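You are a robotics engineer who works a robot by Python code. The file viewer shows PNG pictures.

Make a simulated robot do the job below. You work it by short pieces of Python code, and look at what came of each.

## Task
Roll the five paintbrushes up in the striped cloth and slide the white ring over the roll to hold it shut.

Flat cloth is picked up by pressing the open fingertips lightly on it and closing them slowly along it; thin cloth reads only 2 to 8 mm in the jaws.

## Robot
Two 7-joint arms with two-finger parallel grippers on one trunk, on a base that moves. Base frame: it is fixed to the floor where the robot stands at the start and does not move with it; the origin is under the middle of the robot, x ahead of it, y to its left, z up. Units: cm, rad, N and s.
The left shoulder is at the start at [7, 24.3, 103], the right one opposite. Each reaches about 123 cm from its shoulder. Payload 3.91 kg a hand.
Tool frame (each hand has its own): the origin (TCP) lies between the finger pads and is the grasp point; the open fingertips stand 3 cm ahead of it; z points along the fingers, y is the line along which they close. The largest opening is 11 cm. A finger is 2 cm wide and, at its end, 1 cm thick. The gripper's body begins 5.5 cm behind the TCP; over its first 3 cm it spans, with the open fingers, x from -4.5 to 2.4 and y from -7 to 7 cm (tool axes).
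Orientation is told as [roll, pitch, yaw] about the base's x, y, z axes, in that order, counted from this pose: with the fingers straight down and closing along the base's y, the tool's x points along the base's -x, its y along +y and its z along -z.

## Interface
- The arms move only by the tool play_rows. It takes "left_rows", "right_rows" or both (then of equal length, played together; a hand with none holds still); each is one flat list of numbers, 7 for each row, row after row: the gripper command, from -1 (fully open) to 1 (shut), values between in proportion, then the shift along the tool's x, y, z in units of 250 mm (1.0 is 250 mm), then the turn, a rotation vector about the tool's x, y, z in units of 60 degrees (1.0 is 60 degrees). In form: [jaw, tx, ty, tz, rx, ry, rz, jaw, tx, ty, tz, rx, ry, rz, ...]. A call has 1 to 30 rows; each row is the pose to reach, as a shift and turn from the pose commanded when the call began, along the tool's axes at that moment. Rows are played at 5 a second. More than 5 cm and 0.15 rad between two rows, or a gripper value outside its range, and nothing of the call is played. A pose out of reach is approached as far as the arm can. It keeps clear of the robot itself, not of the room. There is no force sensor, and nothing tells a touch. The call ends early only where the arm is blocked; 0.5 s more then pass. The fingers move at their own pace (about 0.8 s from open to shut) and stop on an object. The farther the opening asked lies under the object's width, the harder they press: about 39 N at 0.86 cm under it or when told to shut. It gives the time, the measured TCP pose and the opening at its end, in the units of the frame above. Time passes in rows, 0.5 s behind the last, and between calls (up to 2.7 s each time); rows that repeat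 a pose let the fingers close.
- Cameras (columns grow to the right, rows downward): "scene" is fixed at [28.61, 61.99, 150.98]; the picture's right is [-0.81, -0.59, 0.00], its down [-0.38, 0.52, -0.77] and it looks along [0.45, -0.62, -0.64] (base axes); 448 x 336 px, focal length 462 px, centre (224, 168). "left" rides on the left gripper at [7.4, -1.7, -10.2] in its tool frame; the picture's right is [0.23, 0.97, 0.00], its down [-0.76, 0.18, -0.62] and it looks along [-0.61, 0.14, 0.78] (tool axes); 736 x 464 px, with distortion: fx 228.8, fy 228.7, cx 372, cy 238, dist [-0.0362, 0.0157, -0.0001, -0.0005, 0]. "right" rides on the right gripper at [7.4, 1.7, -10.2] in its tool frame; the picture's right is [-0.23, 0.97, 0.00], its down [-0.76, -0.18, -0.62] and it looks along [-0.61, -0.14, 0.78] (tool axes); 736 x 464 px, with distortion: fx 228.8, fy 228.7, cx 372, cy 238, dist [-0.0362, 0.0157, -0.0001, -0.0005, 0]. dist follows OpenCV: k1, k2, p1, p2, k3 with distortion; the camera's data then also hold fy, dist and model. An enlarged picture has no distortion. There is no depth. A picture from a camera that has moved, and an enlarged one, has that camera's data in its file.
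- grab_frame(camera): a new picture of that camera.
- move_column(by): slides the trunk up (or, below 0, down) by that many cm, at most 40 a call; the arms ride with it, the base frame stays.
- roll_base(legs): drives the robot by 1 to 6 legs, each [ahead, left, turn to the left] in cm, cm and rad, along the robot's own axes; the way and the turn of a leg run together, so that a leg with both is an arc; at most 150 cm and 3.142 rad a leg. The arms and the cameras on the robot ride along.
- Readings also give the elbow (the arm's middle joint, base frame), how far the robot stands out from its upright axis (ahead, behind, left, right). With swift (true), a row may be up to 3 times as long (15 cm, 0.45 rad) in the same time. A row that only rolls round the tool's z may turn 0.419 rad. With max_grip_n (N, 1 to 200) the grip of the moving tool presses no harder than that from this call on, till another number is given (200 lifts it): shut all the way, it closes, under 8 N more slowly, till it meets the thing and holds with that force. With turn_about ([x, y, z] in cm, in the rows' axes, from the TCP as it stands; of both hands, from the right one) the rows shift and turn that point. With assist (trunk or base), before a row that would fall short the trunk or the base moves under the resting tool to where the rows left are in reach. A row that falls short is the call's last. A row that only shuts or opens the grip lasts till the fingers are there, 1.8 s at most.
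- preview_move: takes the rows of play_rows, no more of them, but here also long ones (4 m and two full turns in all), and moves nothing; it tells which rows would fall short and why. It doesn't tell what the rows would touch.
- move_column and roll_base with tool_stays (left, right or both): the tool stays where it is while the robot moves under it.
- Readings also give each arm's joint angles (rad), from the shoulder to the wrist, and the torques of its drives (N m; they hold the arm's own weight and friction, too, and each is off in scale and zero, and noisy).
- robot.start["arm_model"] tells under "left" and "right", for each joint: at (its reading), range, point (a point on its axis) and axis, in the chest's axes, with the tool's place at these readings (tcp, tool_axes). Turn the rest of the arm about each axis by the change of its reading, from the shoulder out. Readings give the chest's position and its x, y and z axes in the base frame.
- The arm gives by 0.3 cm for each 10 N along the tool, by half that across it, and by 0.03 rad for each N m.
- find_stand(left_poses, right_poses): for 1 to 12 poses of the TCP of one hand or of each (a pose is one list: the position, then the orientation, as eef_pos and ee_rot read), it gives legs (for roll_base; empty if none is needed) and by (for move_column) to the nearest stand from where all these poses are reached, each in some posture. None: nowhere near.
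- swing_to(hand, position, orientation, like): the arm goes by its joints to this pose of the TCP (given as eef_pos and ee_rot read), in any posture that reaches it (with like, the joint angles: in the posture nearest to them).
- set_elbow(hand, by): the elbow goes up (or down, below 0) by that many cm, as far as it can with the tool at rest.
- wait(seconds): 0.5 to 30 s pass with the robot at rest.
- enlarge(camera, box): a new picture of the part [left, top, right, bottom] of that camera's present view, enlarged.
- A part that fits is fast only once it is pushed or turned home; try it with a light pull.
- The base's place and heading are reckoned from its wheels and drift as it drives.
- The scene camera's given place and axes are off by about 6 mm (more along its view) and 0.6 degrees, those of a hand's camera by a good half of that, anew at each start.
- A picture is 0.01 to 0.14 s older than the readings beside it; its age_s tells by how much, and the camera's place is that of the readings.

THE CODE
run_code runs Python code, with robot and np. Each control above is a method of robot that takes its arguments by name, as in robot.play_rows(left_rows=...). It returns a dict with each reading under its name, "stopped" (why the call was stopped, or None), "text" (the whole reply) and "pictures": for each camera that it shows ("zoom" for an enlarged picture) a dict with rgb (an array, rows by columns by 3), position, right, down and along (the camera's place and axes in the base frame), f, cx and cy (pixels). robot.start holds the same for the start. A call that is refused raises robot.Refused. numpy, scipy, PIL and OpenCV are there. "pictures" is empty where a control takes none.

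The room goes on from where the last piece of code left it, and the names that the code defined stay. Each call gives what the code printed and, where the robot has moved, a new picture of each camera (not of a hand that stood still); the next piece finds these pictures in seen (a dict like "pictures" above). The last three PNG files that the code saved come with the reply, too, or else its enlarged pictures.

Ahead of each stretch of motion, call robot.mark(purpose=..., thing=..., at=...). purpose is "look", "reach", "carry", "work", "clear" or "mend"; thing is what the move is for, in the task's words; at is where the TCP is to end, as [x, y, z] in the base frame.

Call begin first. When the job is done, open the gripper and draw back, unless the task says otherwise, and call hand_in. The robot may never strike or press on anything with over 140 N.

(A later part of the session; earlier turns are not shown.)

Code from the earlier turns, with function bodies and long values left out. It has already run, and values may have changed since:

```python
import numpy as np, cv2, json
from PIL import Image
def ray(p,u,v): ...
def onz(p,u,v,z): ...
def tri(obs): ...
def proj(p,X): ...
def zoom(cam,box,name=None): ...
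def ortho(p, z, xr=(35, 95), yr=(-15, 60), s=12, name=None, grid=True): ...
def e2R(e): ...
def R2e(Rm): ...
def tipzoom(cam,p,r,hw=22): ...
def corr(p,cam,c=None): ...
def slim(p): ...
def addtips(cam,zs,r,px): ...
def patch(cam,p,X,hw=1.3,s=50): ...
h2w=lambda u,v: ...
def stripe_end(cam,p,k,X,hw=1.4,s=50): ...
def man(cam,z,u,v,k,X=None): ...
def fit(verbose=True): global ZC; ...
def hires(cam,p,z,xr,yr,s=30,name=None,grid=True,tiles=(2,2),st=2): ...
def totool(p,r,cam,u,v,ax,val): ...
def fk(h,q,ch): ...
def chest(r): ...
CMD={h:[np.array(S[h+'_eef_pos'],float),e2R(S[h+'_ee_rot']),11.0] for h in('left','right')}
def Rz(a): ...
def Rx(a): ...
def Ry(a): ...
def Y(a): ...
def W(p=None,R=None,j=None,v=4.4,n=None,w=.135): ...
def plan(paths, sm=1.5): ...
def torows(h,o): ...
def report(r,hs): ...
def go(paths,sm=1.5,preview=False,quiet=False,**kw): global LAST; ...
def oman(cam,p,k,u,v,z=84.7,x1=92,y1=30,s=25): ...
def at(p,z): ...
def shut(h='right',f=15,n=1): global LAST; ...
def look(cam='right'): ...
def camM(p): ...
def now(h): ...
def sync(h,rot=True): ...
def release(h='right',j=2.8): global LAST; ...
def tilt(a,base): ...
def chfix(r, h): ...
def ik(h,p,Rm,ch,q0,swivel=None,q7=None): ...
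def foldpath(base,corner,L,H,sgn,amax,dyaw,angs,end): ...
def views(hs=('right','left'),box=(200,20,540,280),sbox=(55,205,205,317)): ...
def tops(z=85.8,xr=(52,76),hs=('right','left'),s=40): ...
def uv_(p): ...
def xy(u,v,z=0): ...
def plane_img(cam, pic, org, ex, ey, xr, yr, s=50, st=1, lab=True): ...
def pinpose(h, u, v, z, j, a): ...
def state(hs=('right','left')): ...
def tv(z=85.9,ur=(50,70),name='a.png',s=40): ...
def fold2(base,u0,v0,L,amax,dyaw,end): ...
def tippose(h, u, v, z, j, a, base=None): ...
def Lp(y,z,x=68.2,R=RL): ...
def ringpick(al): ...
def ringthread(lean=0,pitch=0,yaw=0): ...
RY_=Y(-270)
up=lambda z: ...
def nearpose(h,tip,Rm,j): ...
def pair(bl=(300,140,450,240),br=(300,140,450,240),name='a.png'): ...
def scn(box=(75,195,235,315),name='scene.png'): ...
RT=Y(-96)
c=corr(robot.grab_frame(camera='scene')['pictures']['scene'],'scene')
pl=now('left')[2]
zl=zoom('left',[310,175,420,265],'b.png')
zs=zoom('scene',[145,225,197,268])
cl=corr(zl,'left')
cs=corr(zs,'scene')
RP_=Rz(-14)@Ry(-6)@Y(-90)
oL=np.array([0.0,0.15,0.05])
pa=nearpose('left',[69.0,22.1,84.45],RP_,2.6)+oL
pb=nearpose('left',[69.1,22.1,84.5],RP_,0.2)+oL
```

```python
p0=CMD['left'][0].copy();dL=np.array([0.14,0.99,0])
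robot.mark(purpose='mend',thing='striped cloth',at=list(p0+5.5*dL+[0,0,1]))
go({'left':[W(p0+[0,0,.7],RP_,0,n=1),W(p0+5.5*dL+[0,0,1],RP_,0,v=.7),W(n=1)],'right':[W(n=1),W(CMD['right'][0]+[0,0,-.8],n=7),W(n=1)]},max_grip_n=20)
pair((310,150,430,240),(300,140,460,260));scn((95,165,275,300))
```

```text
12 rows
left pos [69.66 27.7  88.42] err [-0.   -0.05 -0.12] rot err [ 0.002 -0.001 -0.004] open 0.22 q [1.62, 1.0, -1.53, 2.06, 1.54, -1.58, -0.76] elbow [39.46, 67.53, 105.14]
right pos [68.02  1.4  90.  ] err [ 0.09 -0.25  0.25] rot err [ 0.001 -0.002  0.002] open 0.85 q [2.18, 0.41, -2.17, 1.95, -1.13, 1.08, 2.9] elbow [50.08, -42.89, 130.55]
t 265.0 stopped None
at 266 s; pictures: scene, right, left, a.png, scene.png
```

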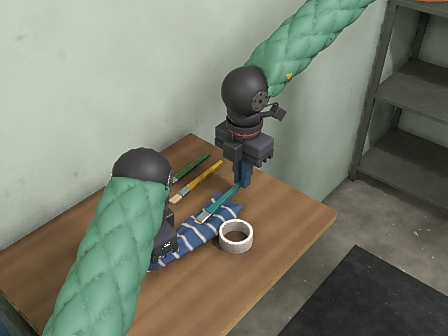

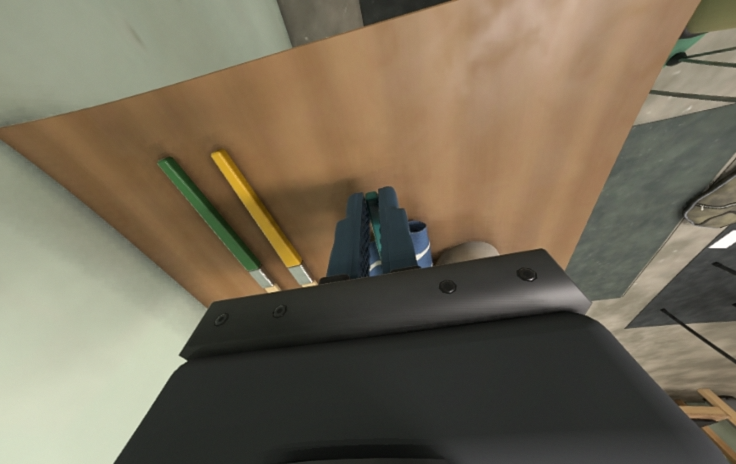

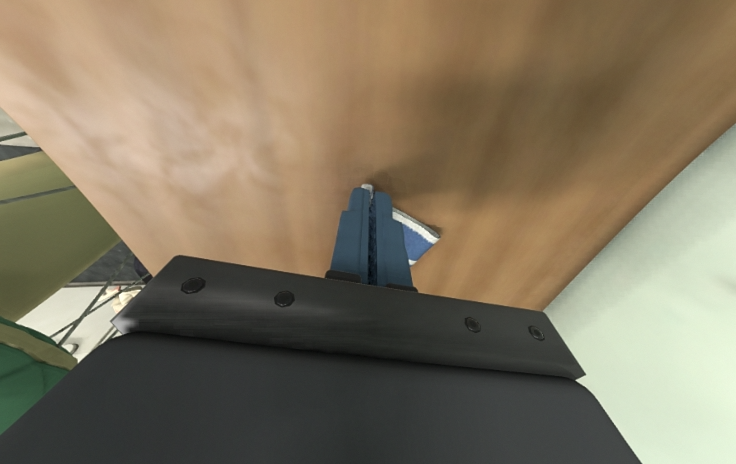

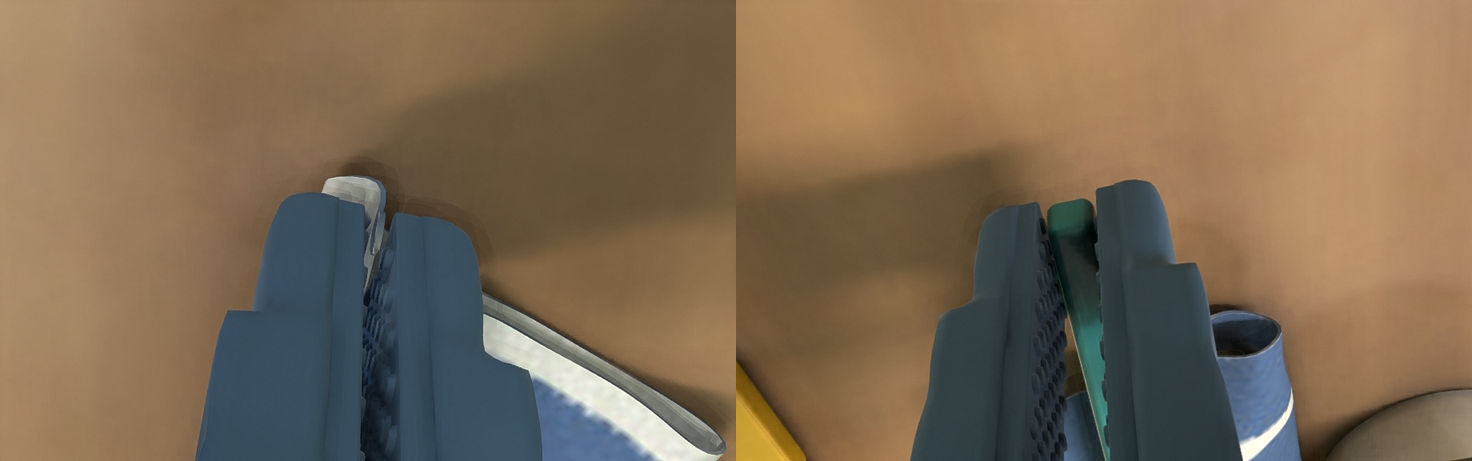

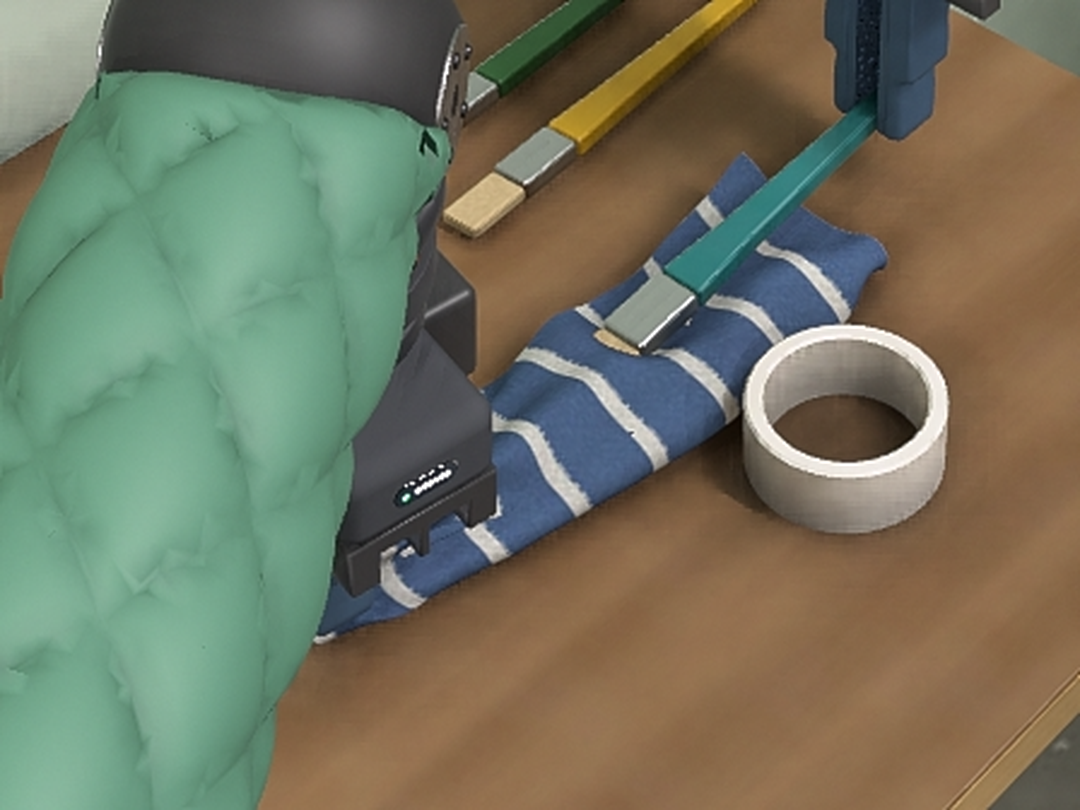

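```python
robot.mark(purpose='mend',thing='striped cloth',at=[71.3,39.7,88.6])
go({'left':[W(CMD['left'][0]+4*dL,RP_,0,v=.9),W(np.array([71.3,39.7,88.6]),Rz(-6)@Ry(-6)@Y(-90),0,v=1.3),W(n=1)]})
scn((75,165,275,315))
```

```text
14 rows
left pos [71.41 39.61 88.55] err [ 0.11 -0.09 -0.05] rot err [ 0.001  0.001 -0.006] open 0.22 q [1.63, 1.15, -1.53, 1.99, 1.54, -1.58, -0.85] elbow [32.28, 72.21, 104.97]
t 268.9 stopped None
at 269 s; pictures: scene, left, scene.png
```

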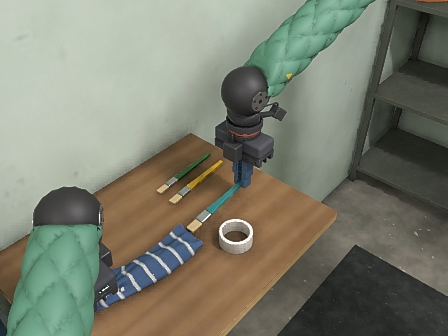

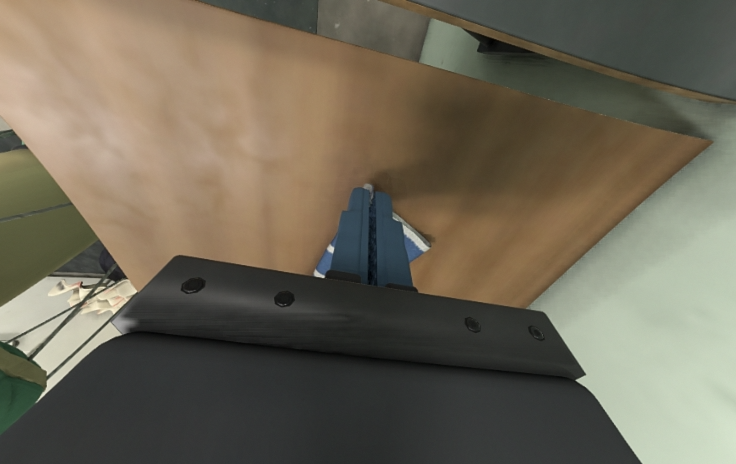

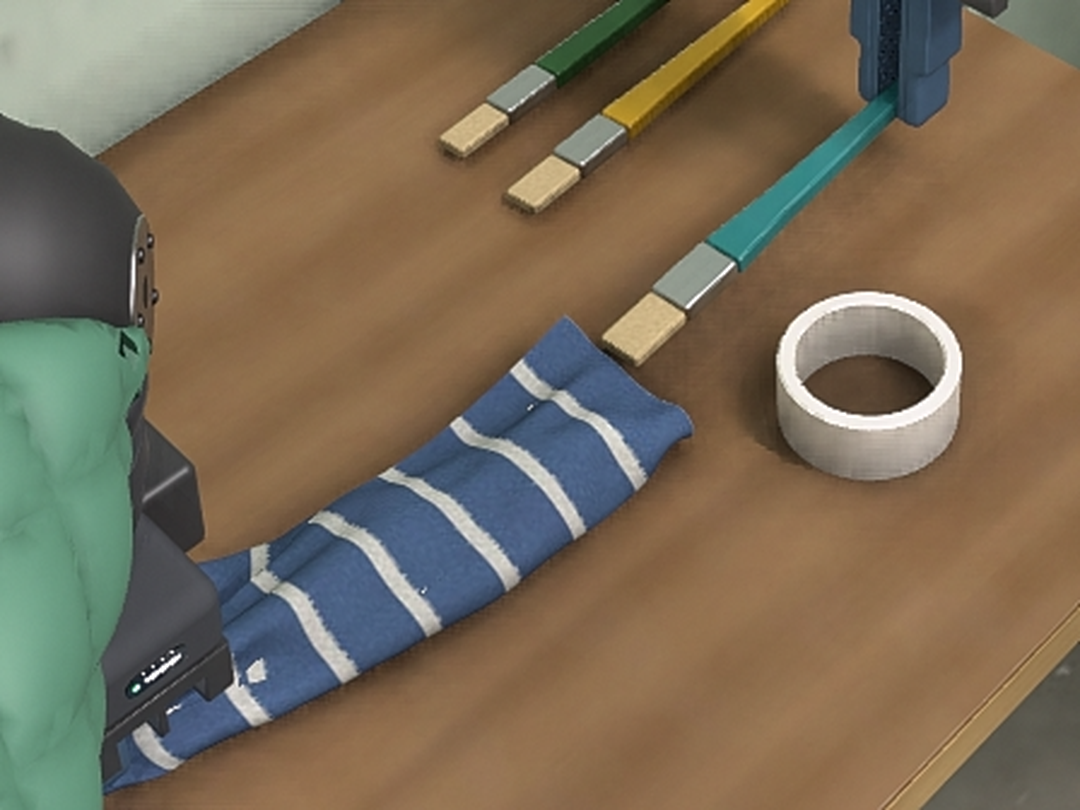

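```python
pE=xy(73.7,3.9,87.25)
robot.mark(purpose='mend',thing='teal paintbrush',at=list(pE))
go({'right':[W(at(pE+[-1,0.5,0],89.0),Y(-273),0,v=1.8),W(pE,Y(-273),0,v=.7),W(n=1)]},max_grip_n=6)
release('right',2.6)
c=corr(robot.grab_frame(camera='scene')['pictures']['scene'],'scene');cc=onz(c,75+567/5.4,165+317/5.4,84.8);print(cc)
robot.mark(purpose='mend',thing='striped cloth',at=[cc[0]-.5,cc[1],91.5])
go({'right':[W(at(CMD['right'][0],90.5),None,2.6,v=2.5),W(np.array([cc[0]-.7,cc[1]+.2,91.8]),RY_,4.0,v=4),W(n=1)]})
pr=now('right')[2]
hires('right',pr,84.8,(65,77),(14,26),s=70,name='a.png',st=1)
zr=zoom('right',[320,150,440,240],'b.png');zs=zoom('scene',[155,210,215,255]);Image.fromarray(up(zs)).save('c.png')
```

```text
10 rows
right pos [73.83 -3.4  87.57] err [ 0.09 -0.35  0.32] rot err [ 0.003 -0.002  0.004] open 0.89 q [2.12, 0.46, -2.2, 1.85, -1.16, 1.09, 2.76] elbow [50.22, -45.71, 127.04]
t 271.1 stopped None
[72.30417662 16.29521245 84.8       ]
9 rows
right pos [71.52 16.15 92.05] err [-0.08 -0.35  0.25] rot err [-0.003 -0.002  0.007] open 3.97 q [2.11, 0.17, -2.06, 1.69, -1.05, 1.15, 2.85] elbow [54.35, -29.86, 129.43]
t 273.8 stopped None
at 274 s; pictures: scene, right, a.png, b.png, c.png
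```

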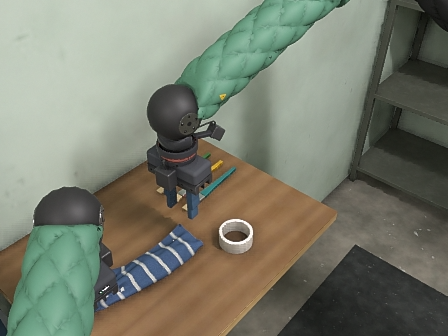

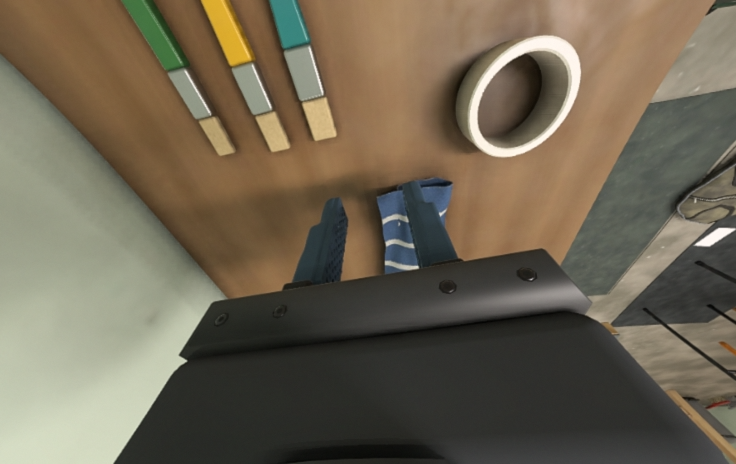

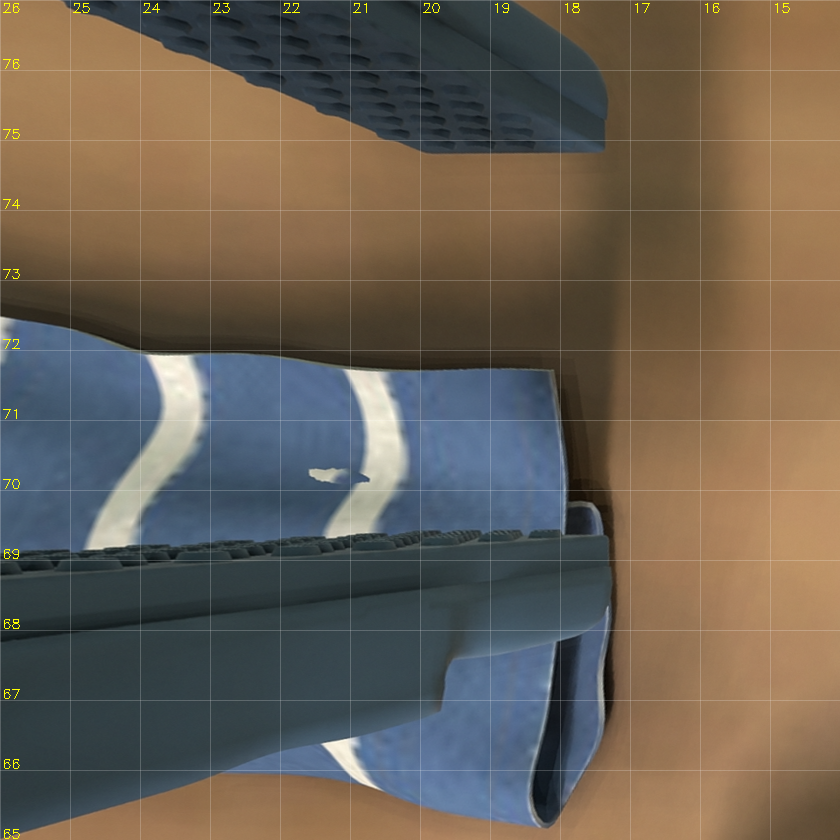

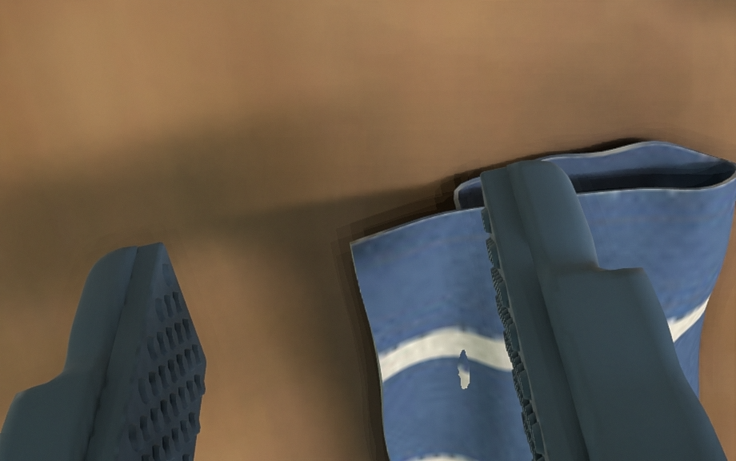

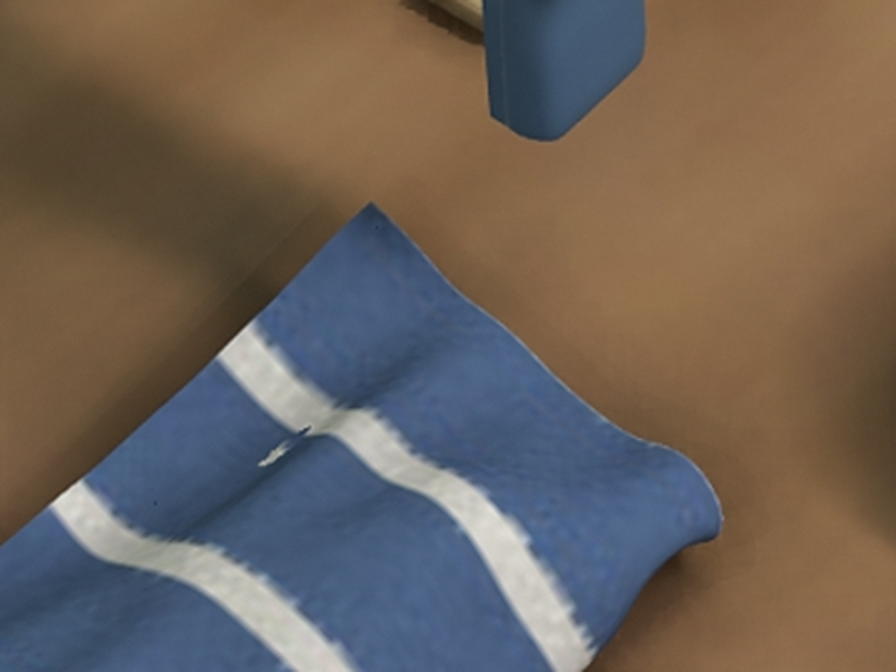

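```python
X,e=tri([(corr(zr,'right'),351,243),(corr(zs,'scene'),372/2,203/2)]);print(X,e)
oR=np.array([0.05,0.3,-0.22])
pa=nearpose('right',[70.05,X[1]+.9,84.55],RY_,3.0)+oR;pb=nearpose('right',[70.2,X[1]+.9,84.55],RY_,0.2)+oR
robot.mark(purpose='mend',thing='striped cloth',at=list(pb))
go({'right':[W(pa+[0,0,1.8],RY_,3.0,v=1.8),W(pa,RY_,3.0,v=.7),W(n=1),W(pb,RY_,0.2,n=6)]},sm=1.0,quiet=True,max_grip_n=18)
shut('right',18)
zoom('right',[310,150,430,240],'a.png');scn((75,165,275,315))
```

```text
[71.46758367 17.2891629  86.24484596] [0.08, 0.08]
right pos [70.31 18.06 87.58] err [-0.04 -0.43  0.25] rot err [ 0.002 -0.005  0.007] open 0.16 q [2.08, 0.12, -2.09, 1.71, -1.09, 1.09, 2.9] elbow [55.32, -27.85, 127.8]
t 277.7 stopped None
at 278 s; pictures: scene, right, a.png, scene.png
```

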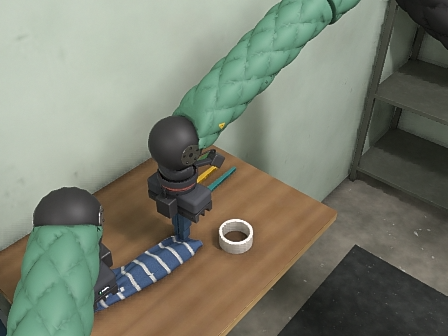

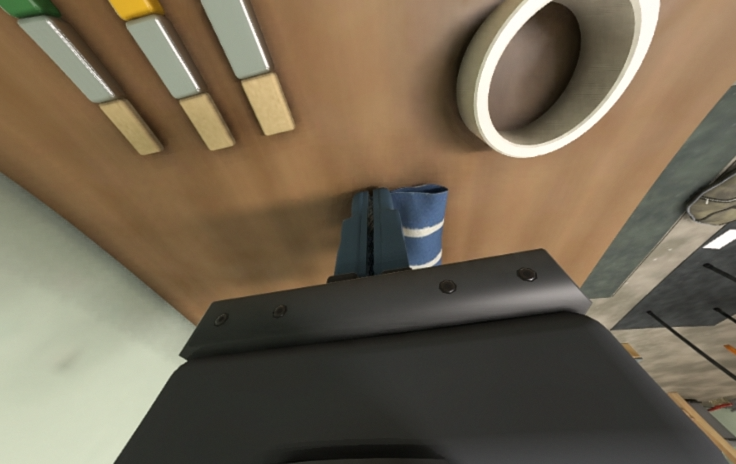

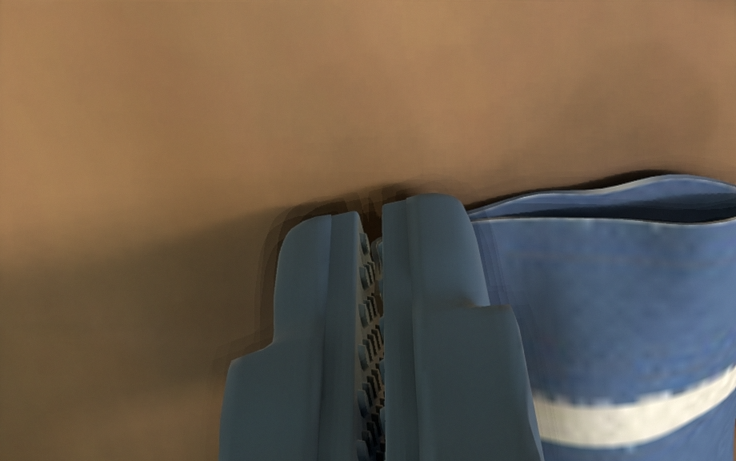

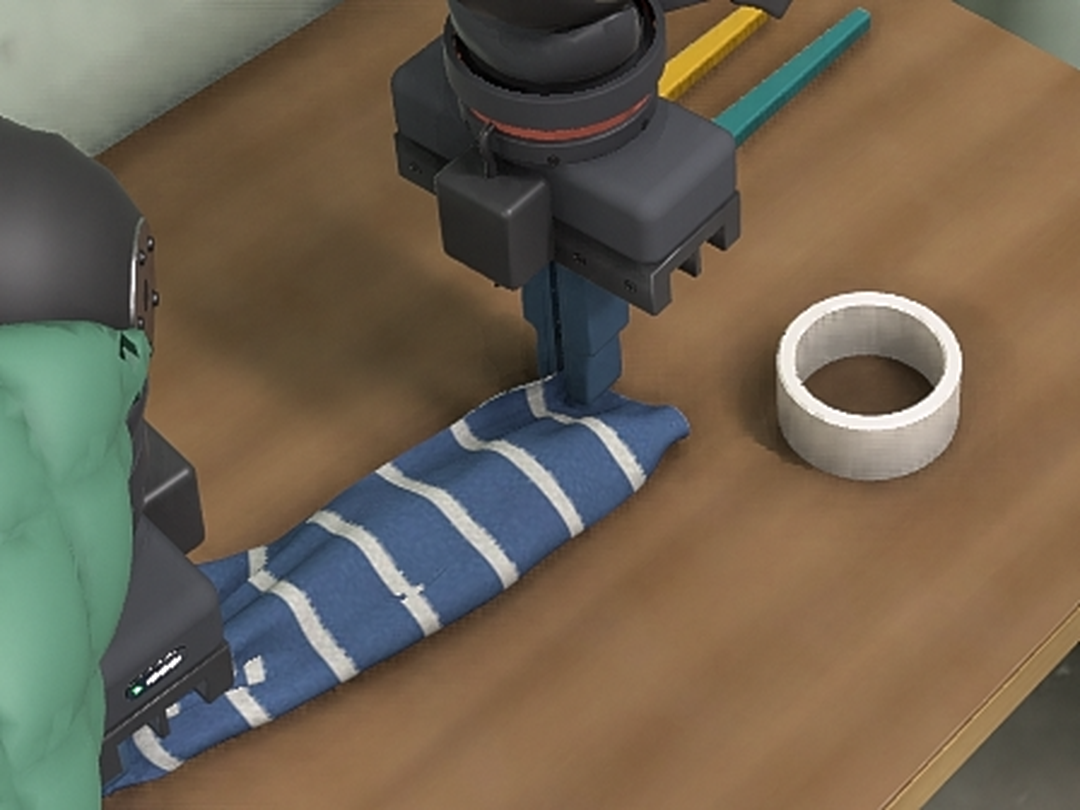

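```python
robot.mark(purpose='mend',thing='striped cloth',at=[71.5,18.5,97.5])
RLv=Rz(-5)@Y(-90)
go({'right':[W(np.array([69.8,18.4,91.5]),RY_,0,v=1.2),W(np.array([71.5,18.3,97.5]),RY_,0,v=1.2),W(n=1)],
    'left':[W(np.array([71.6,39.6,92.0]),RLv,0,v=1.2),W(np.array([73.3,39.5,97.6]),RLv,0,v=1.2),W(n=1)]})
pair((260,120,500,270),(260,120,500,270));scn((75,165,275,315))
```

```text
12 rows
right pos [71.43 18.08 97.71] err [-0.07 -0.22  0.21] rot err [ 0.004 -0.004  0.007] open 0.16 q [2.15, 0.16, -2.01, 1.65, -1.0, 1.22, 2.83] elbow [53.0, -29.14, 131.49]
left pos [73.28 39.35 97.56] err [-0.02 -0.15 -0.04] rot err [ 0.002  0.001 -0.003] open 0.22 q [1.73, 1.07, -1.49, 1.87, 1.69, -1.77, -0.85] elbow [36.12, 69.69, 108.16]
t 280.3 stopped None
at 281 s; pictures: scene, right, left, a.png, scene.png
```

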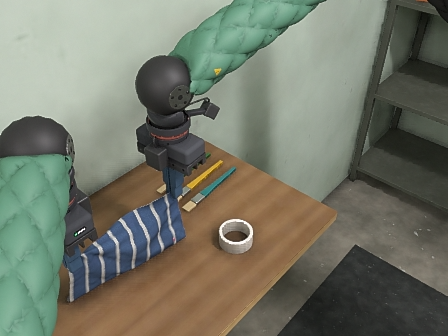

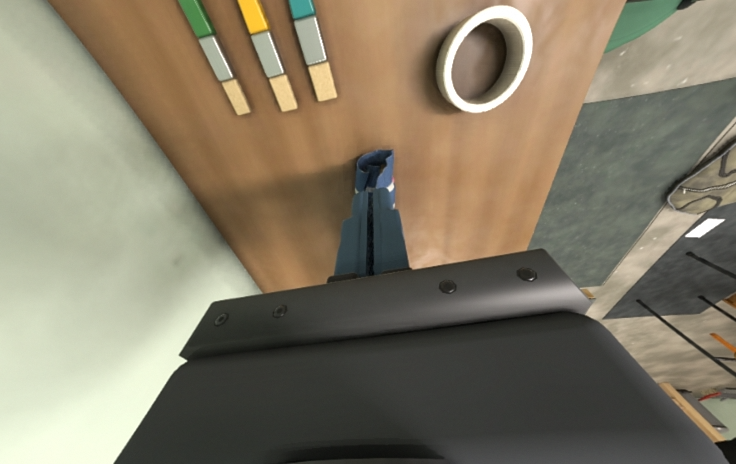

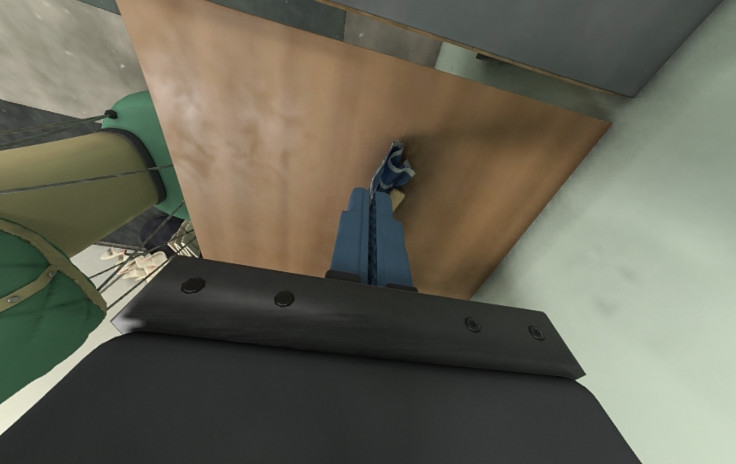

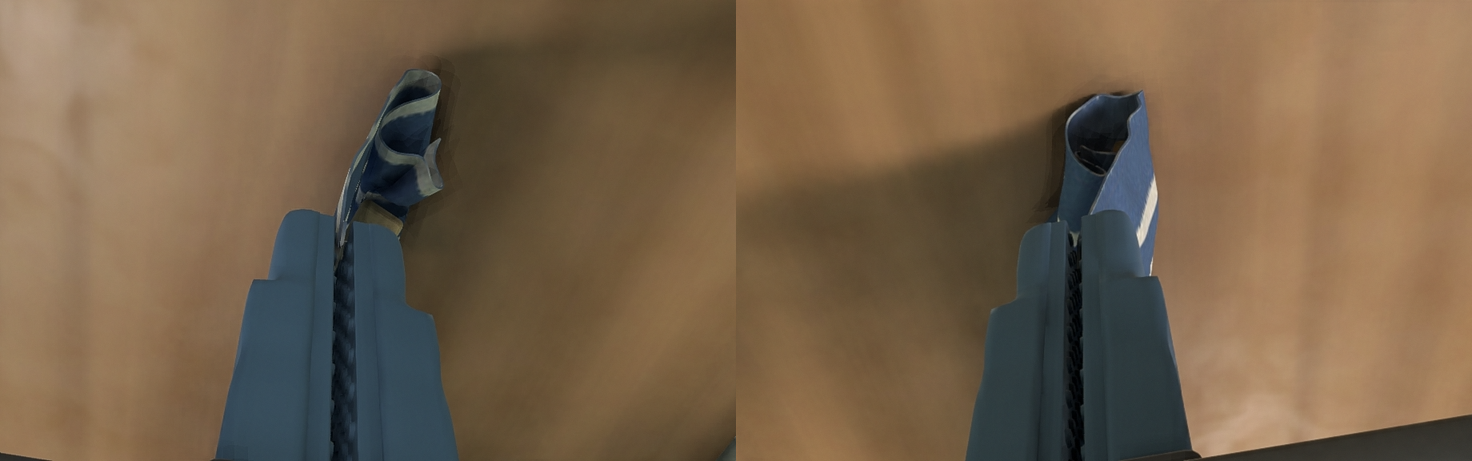

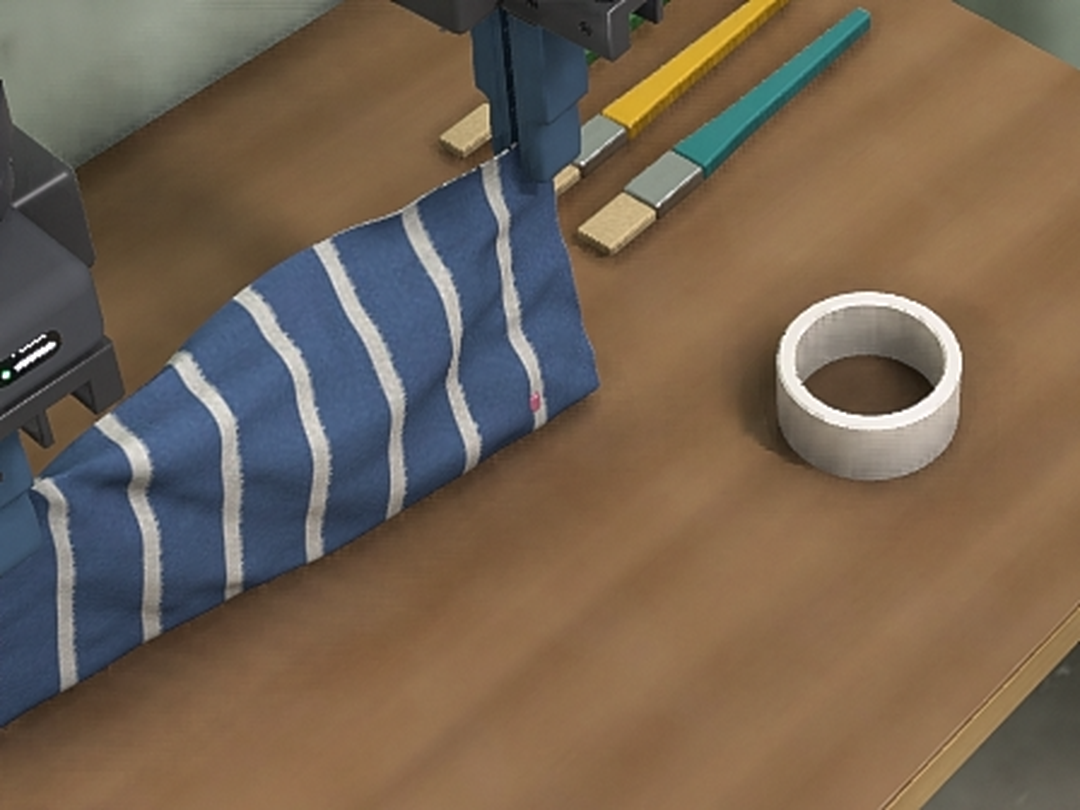

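```python
robot.mark(purpose='mend',thing='striped cloth',at=[74,18.1,102])
go({'right':[W(CMD['right'][0]+[2.5,-.2,4.5],RY_,0,v=.9),W(n=1)],
    'left':[W(CMD['left'][0]+[2.5,-.2,4.5],RLv,0,v=.9),W(n=1)]})
pair((300,130,450,230),(300,130,450,230));scn((55,150,255,300))
```

```text
9 rows
right pos [ 73.82  17.7  102.25] err [-0.18 -0.4   0.25] rot err [ 0.004 -0.005  0.007] open 0.16 q [2.17, 0.16, -1.98, 1.57, -0.96, 1.29, 2.77] elbow [52.5, -29.74, 132.53]
left pos [ 75.79  39.07 102.03] err [-0.01 -0.23 -0.07] rot err [ 0.002  0.003 -0.003] open 0.22 q [1.78, 1.02, -1.48, 1.78, 1.71, -1.82, -0.88] elbow [37.98, 68.25, 109.99]
t 283.1 stopped None
at 283 s; pictures: scene, right, left, a.png, scene.png
```

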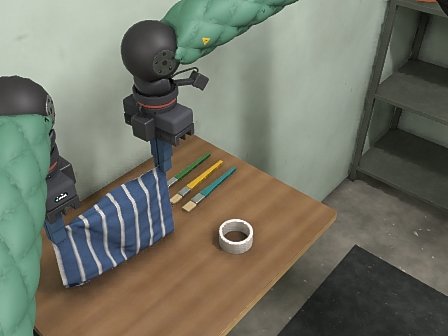

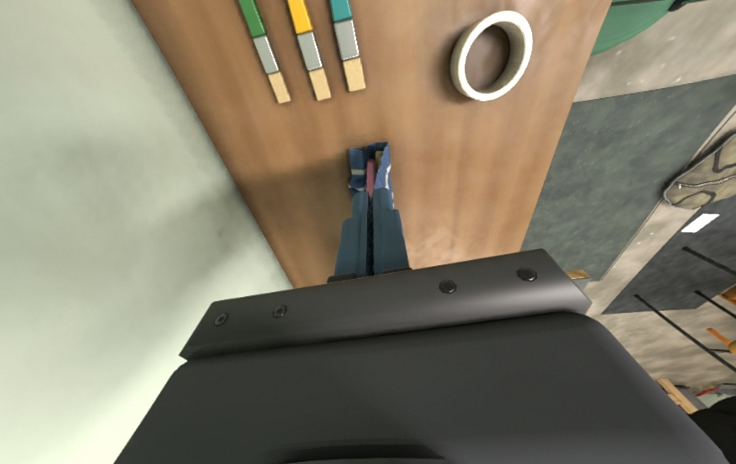

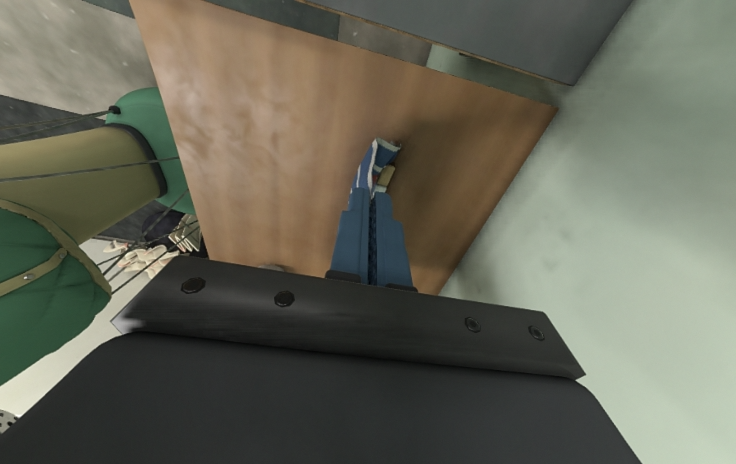

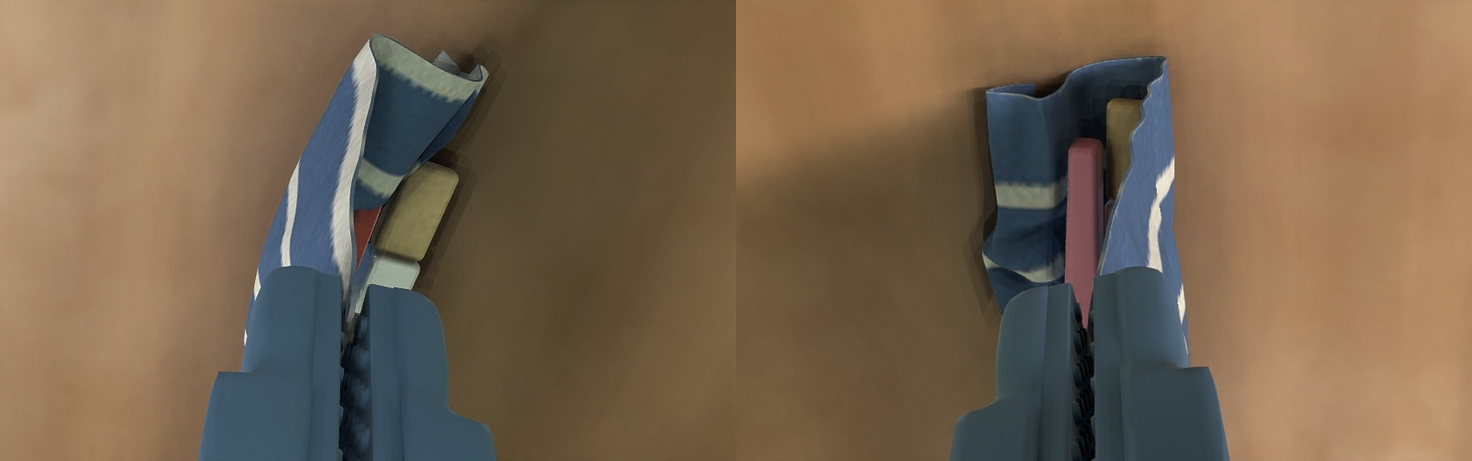

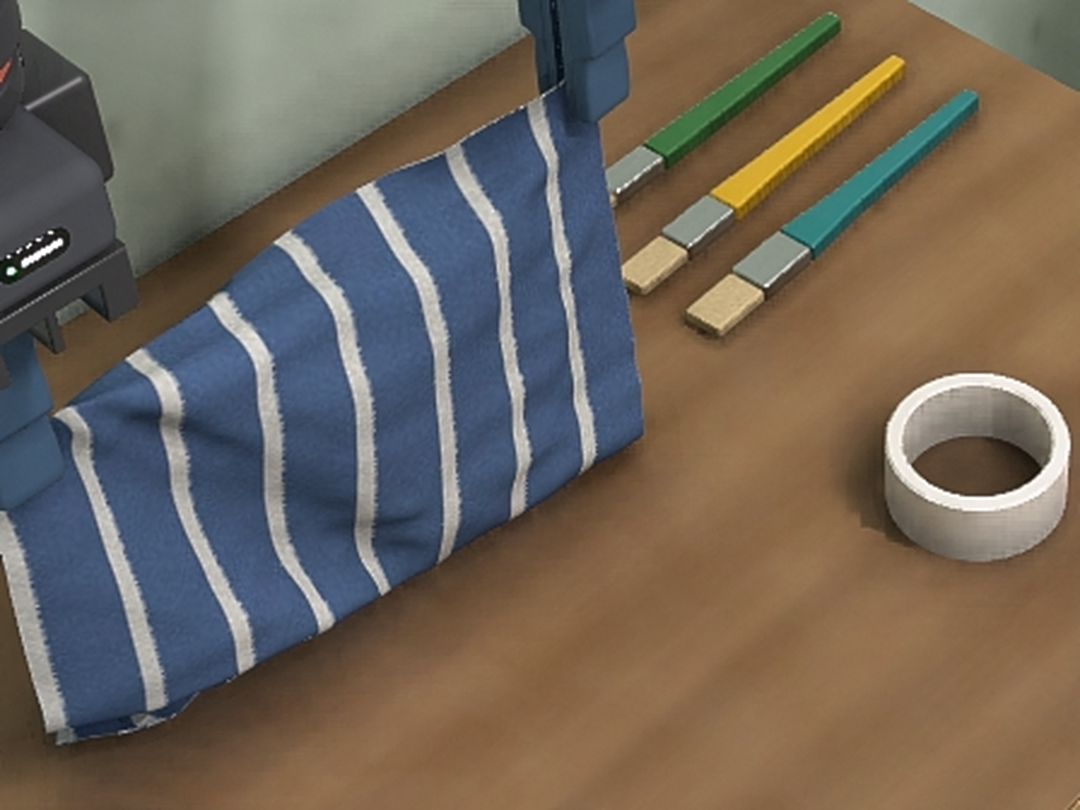

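```python
robot.mark(purpose='mend',thing='striped cloth',at=[82,18.5,101.8])
go({'right':[W(CMD['right'][0]+[8,0.3,-.3],RY_,0,v=1.0),W(n=1)],
    'left':[W(CMD['left'][0]+[7.5,0.2,-.3],RLv,0,v=1.0),W(n=1)]})
pair((300,130,450,230),(300,130,450,230));scn((25,120,245,285))
```

```text
11 rows
right pos [ 81.93  18.1  101.94] err [-0.07 -0.3   0.24] rot err [ 0.002 -0.004  0.007] open 0.16 q [2.1, 0.11, -1.99, 1.36, -0.97, 1.35, 2.64] elbow [54.35, -26.64, 129.17]
left pos [ 83.3   39.35 101.7 ] err [ 0.   -0.15 -0.1 ] rot err [ 0.002  0.003 -0.003] open 0.22 q [1.77, 0.91, -1.49, 1.58, 1.67, -1.81, -0.98] elbow [42.12, 64.62, 110.33]
t 285.6 stopped None
at 286 s; pictures: scene, right, left, a.png, scene.png
```

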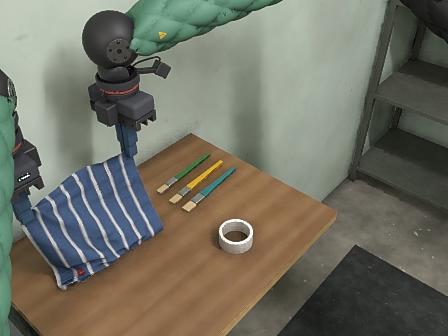

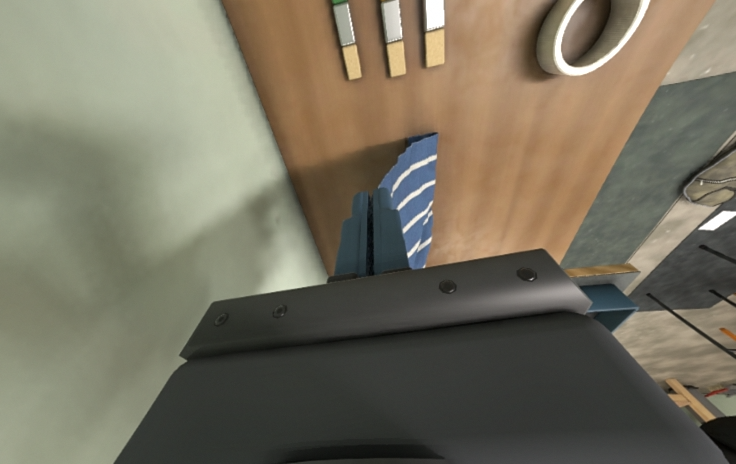

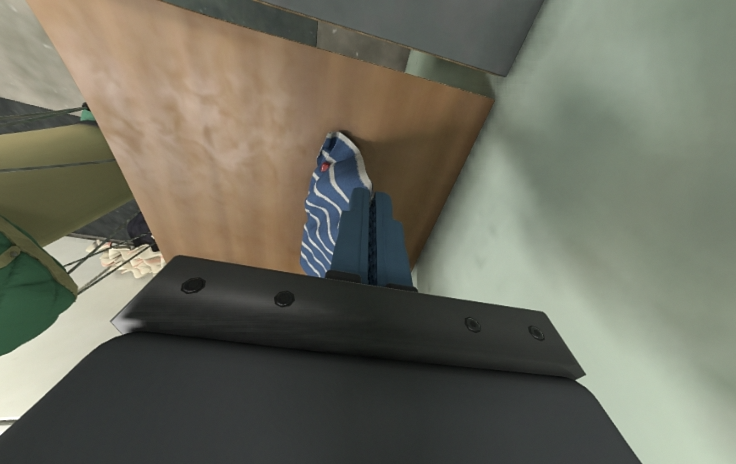

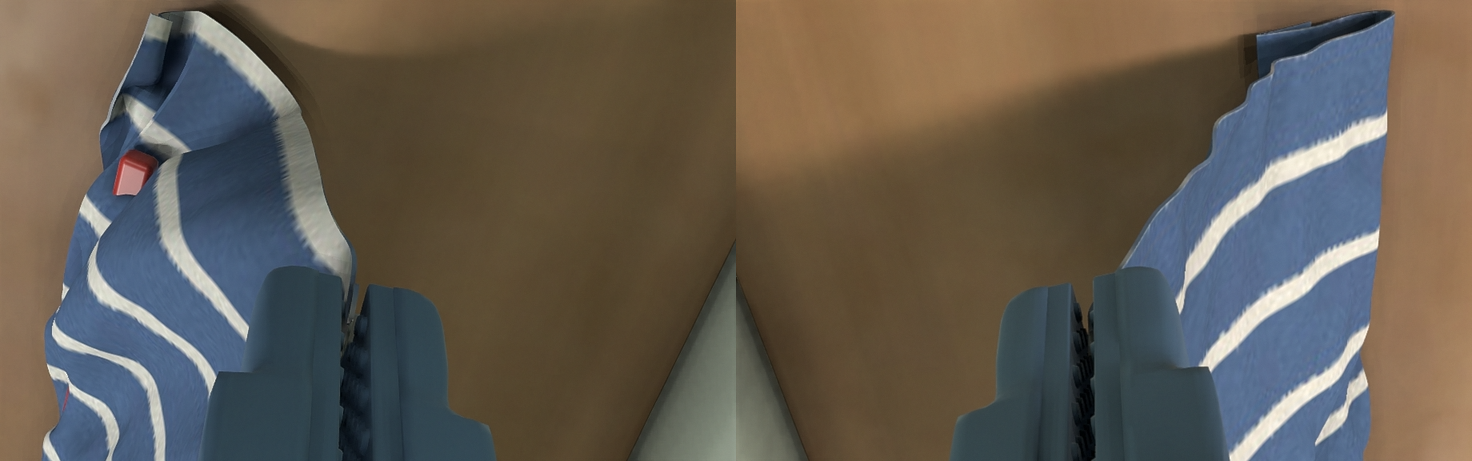

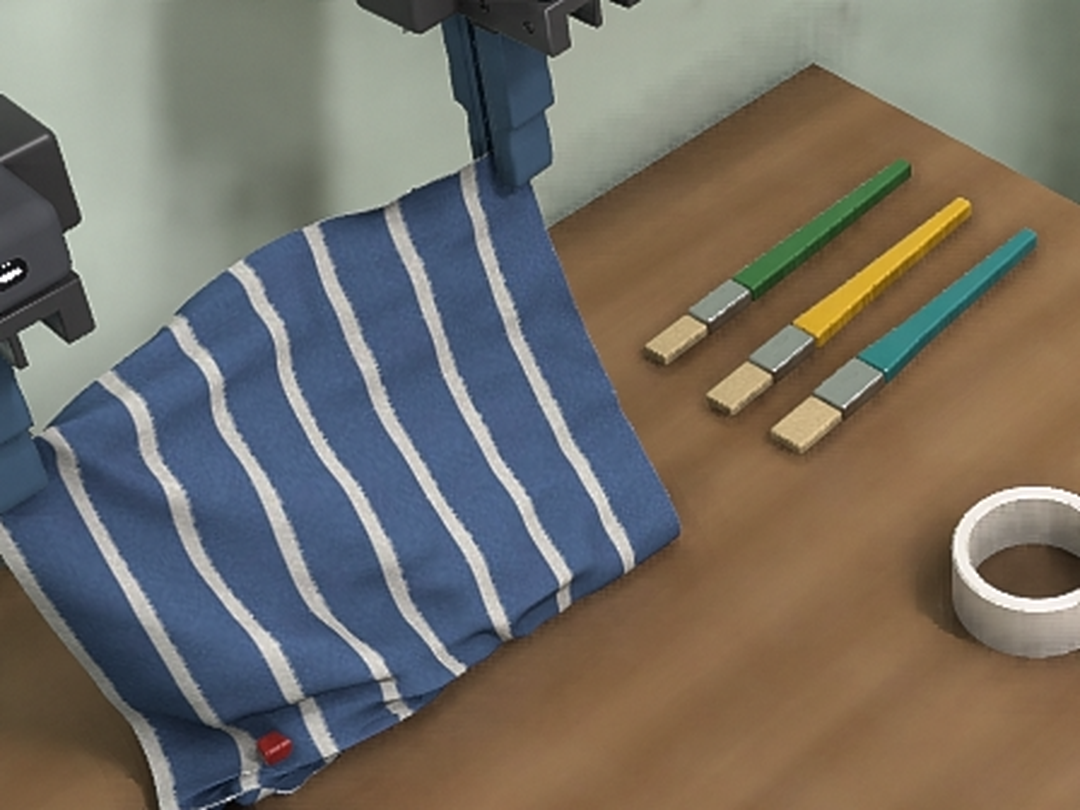

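```python
robot.mark(purpose='mend',thing='striped cloth',at=[58,19.3,87.5])
pr_=[([75.5,18.4,102.5],-268),([68,18.8,99.5],-263),([62,19.2,94],-258),([58.8,19.4,89.3],-255),([57.8,19.4,87.4],-255)]
pl_=[([77.2,39.6,102.3],-95),([70,39.9,99.3],-95),([64,40.3,93.8],-95),([60.8,40.5,89.3],-95),([59.8,40.5,87.5],-95)]
P={'right':[W(np.array(p),Y(a),0,v=1.8 if i<4 else 1) for i,(p,a) in enumerate(pr_)]+[W(n=1)],'left':[W(np.array(p),Y(a),0,v=1.8 if i<4 else 1) for i,(p,a) in enumerate(pl_)]+[W(n=1)]}
go(P,preview=True)
```

```text
21 rows: every row is in reach
at 286 s; pictures: scene
```

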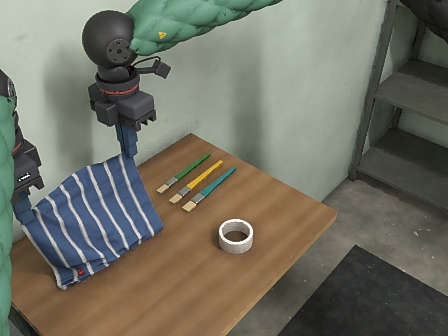

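```python
go(P)
pair((260,120,560,290),(200,120,500,290));scn((75,165,275,315))
```

```text
21 rows
right pos [57.81 19.03 87.55] err [ 0.01 -0.37  0.15] rot err [ 0.001  0.    -0.001] open 0.16 q [2.13, 0.12, -2.03, 1.95, -1.14, 1.03, 2.89] elbow [54.03, -27.7, 130.07]
left pos [59.78 40.63 87.72] err [-0.02  0.13  0.22] rot err [-0.    -0.004 -0.003] open 0.22 q [1.64, 1.29, -1.54, 2.2, 1.61, -1.64, -0.75] elbow [25.49, 75.32, 104.87]
t 290.3 stopped None
at 291 s; pictures: scene, right, left, a.png, scene.png
```

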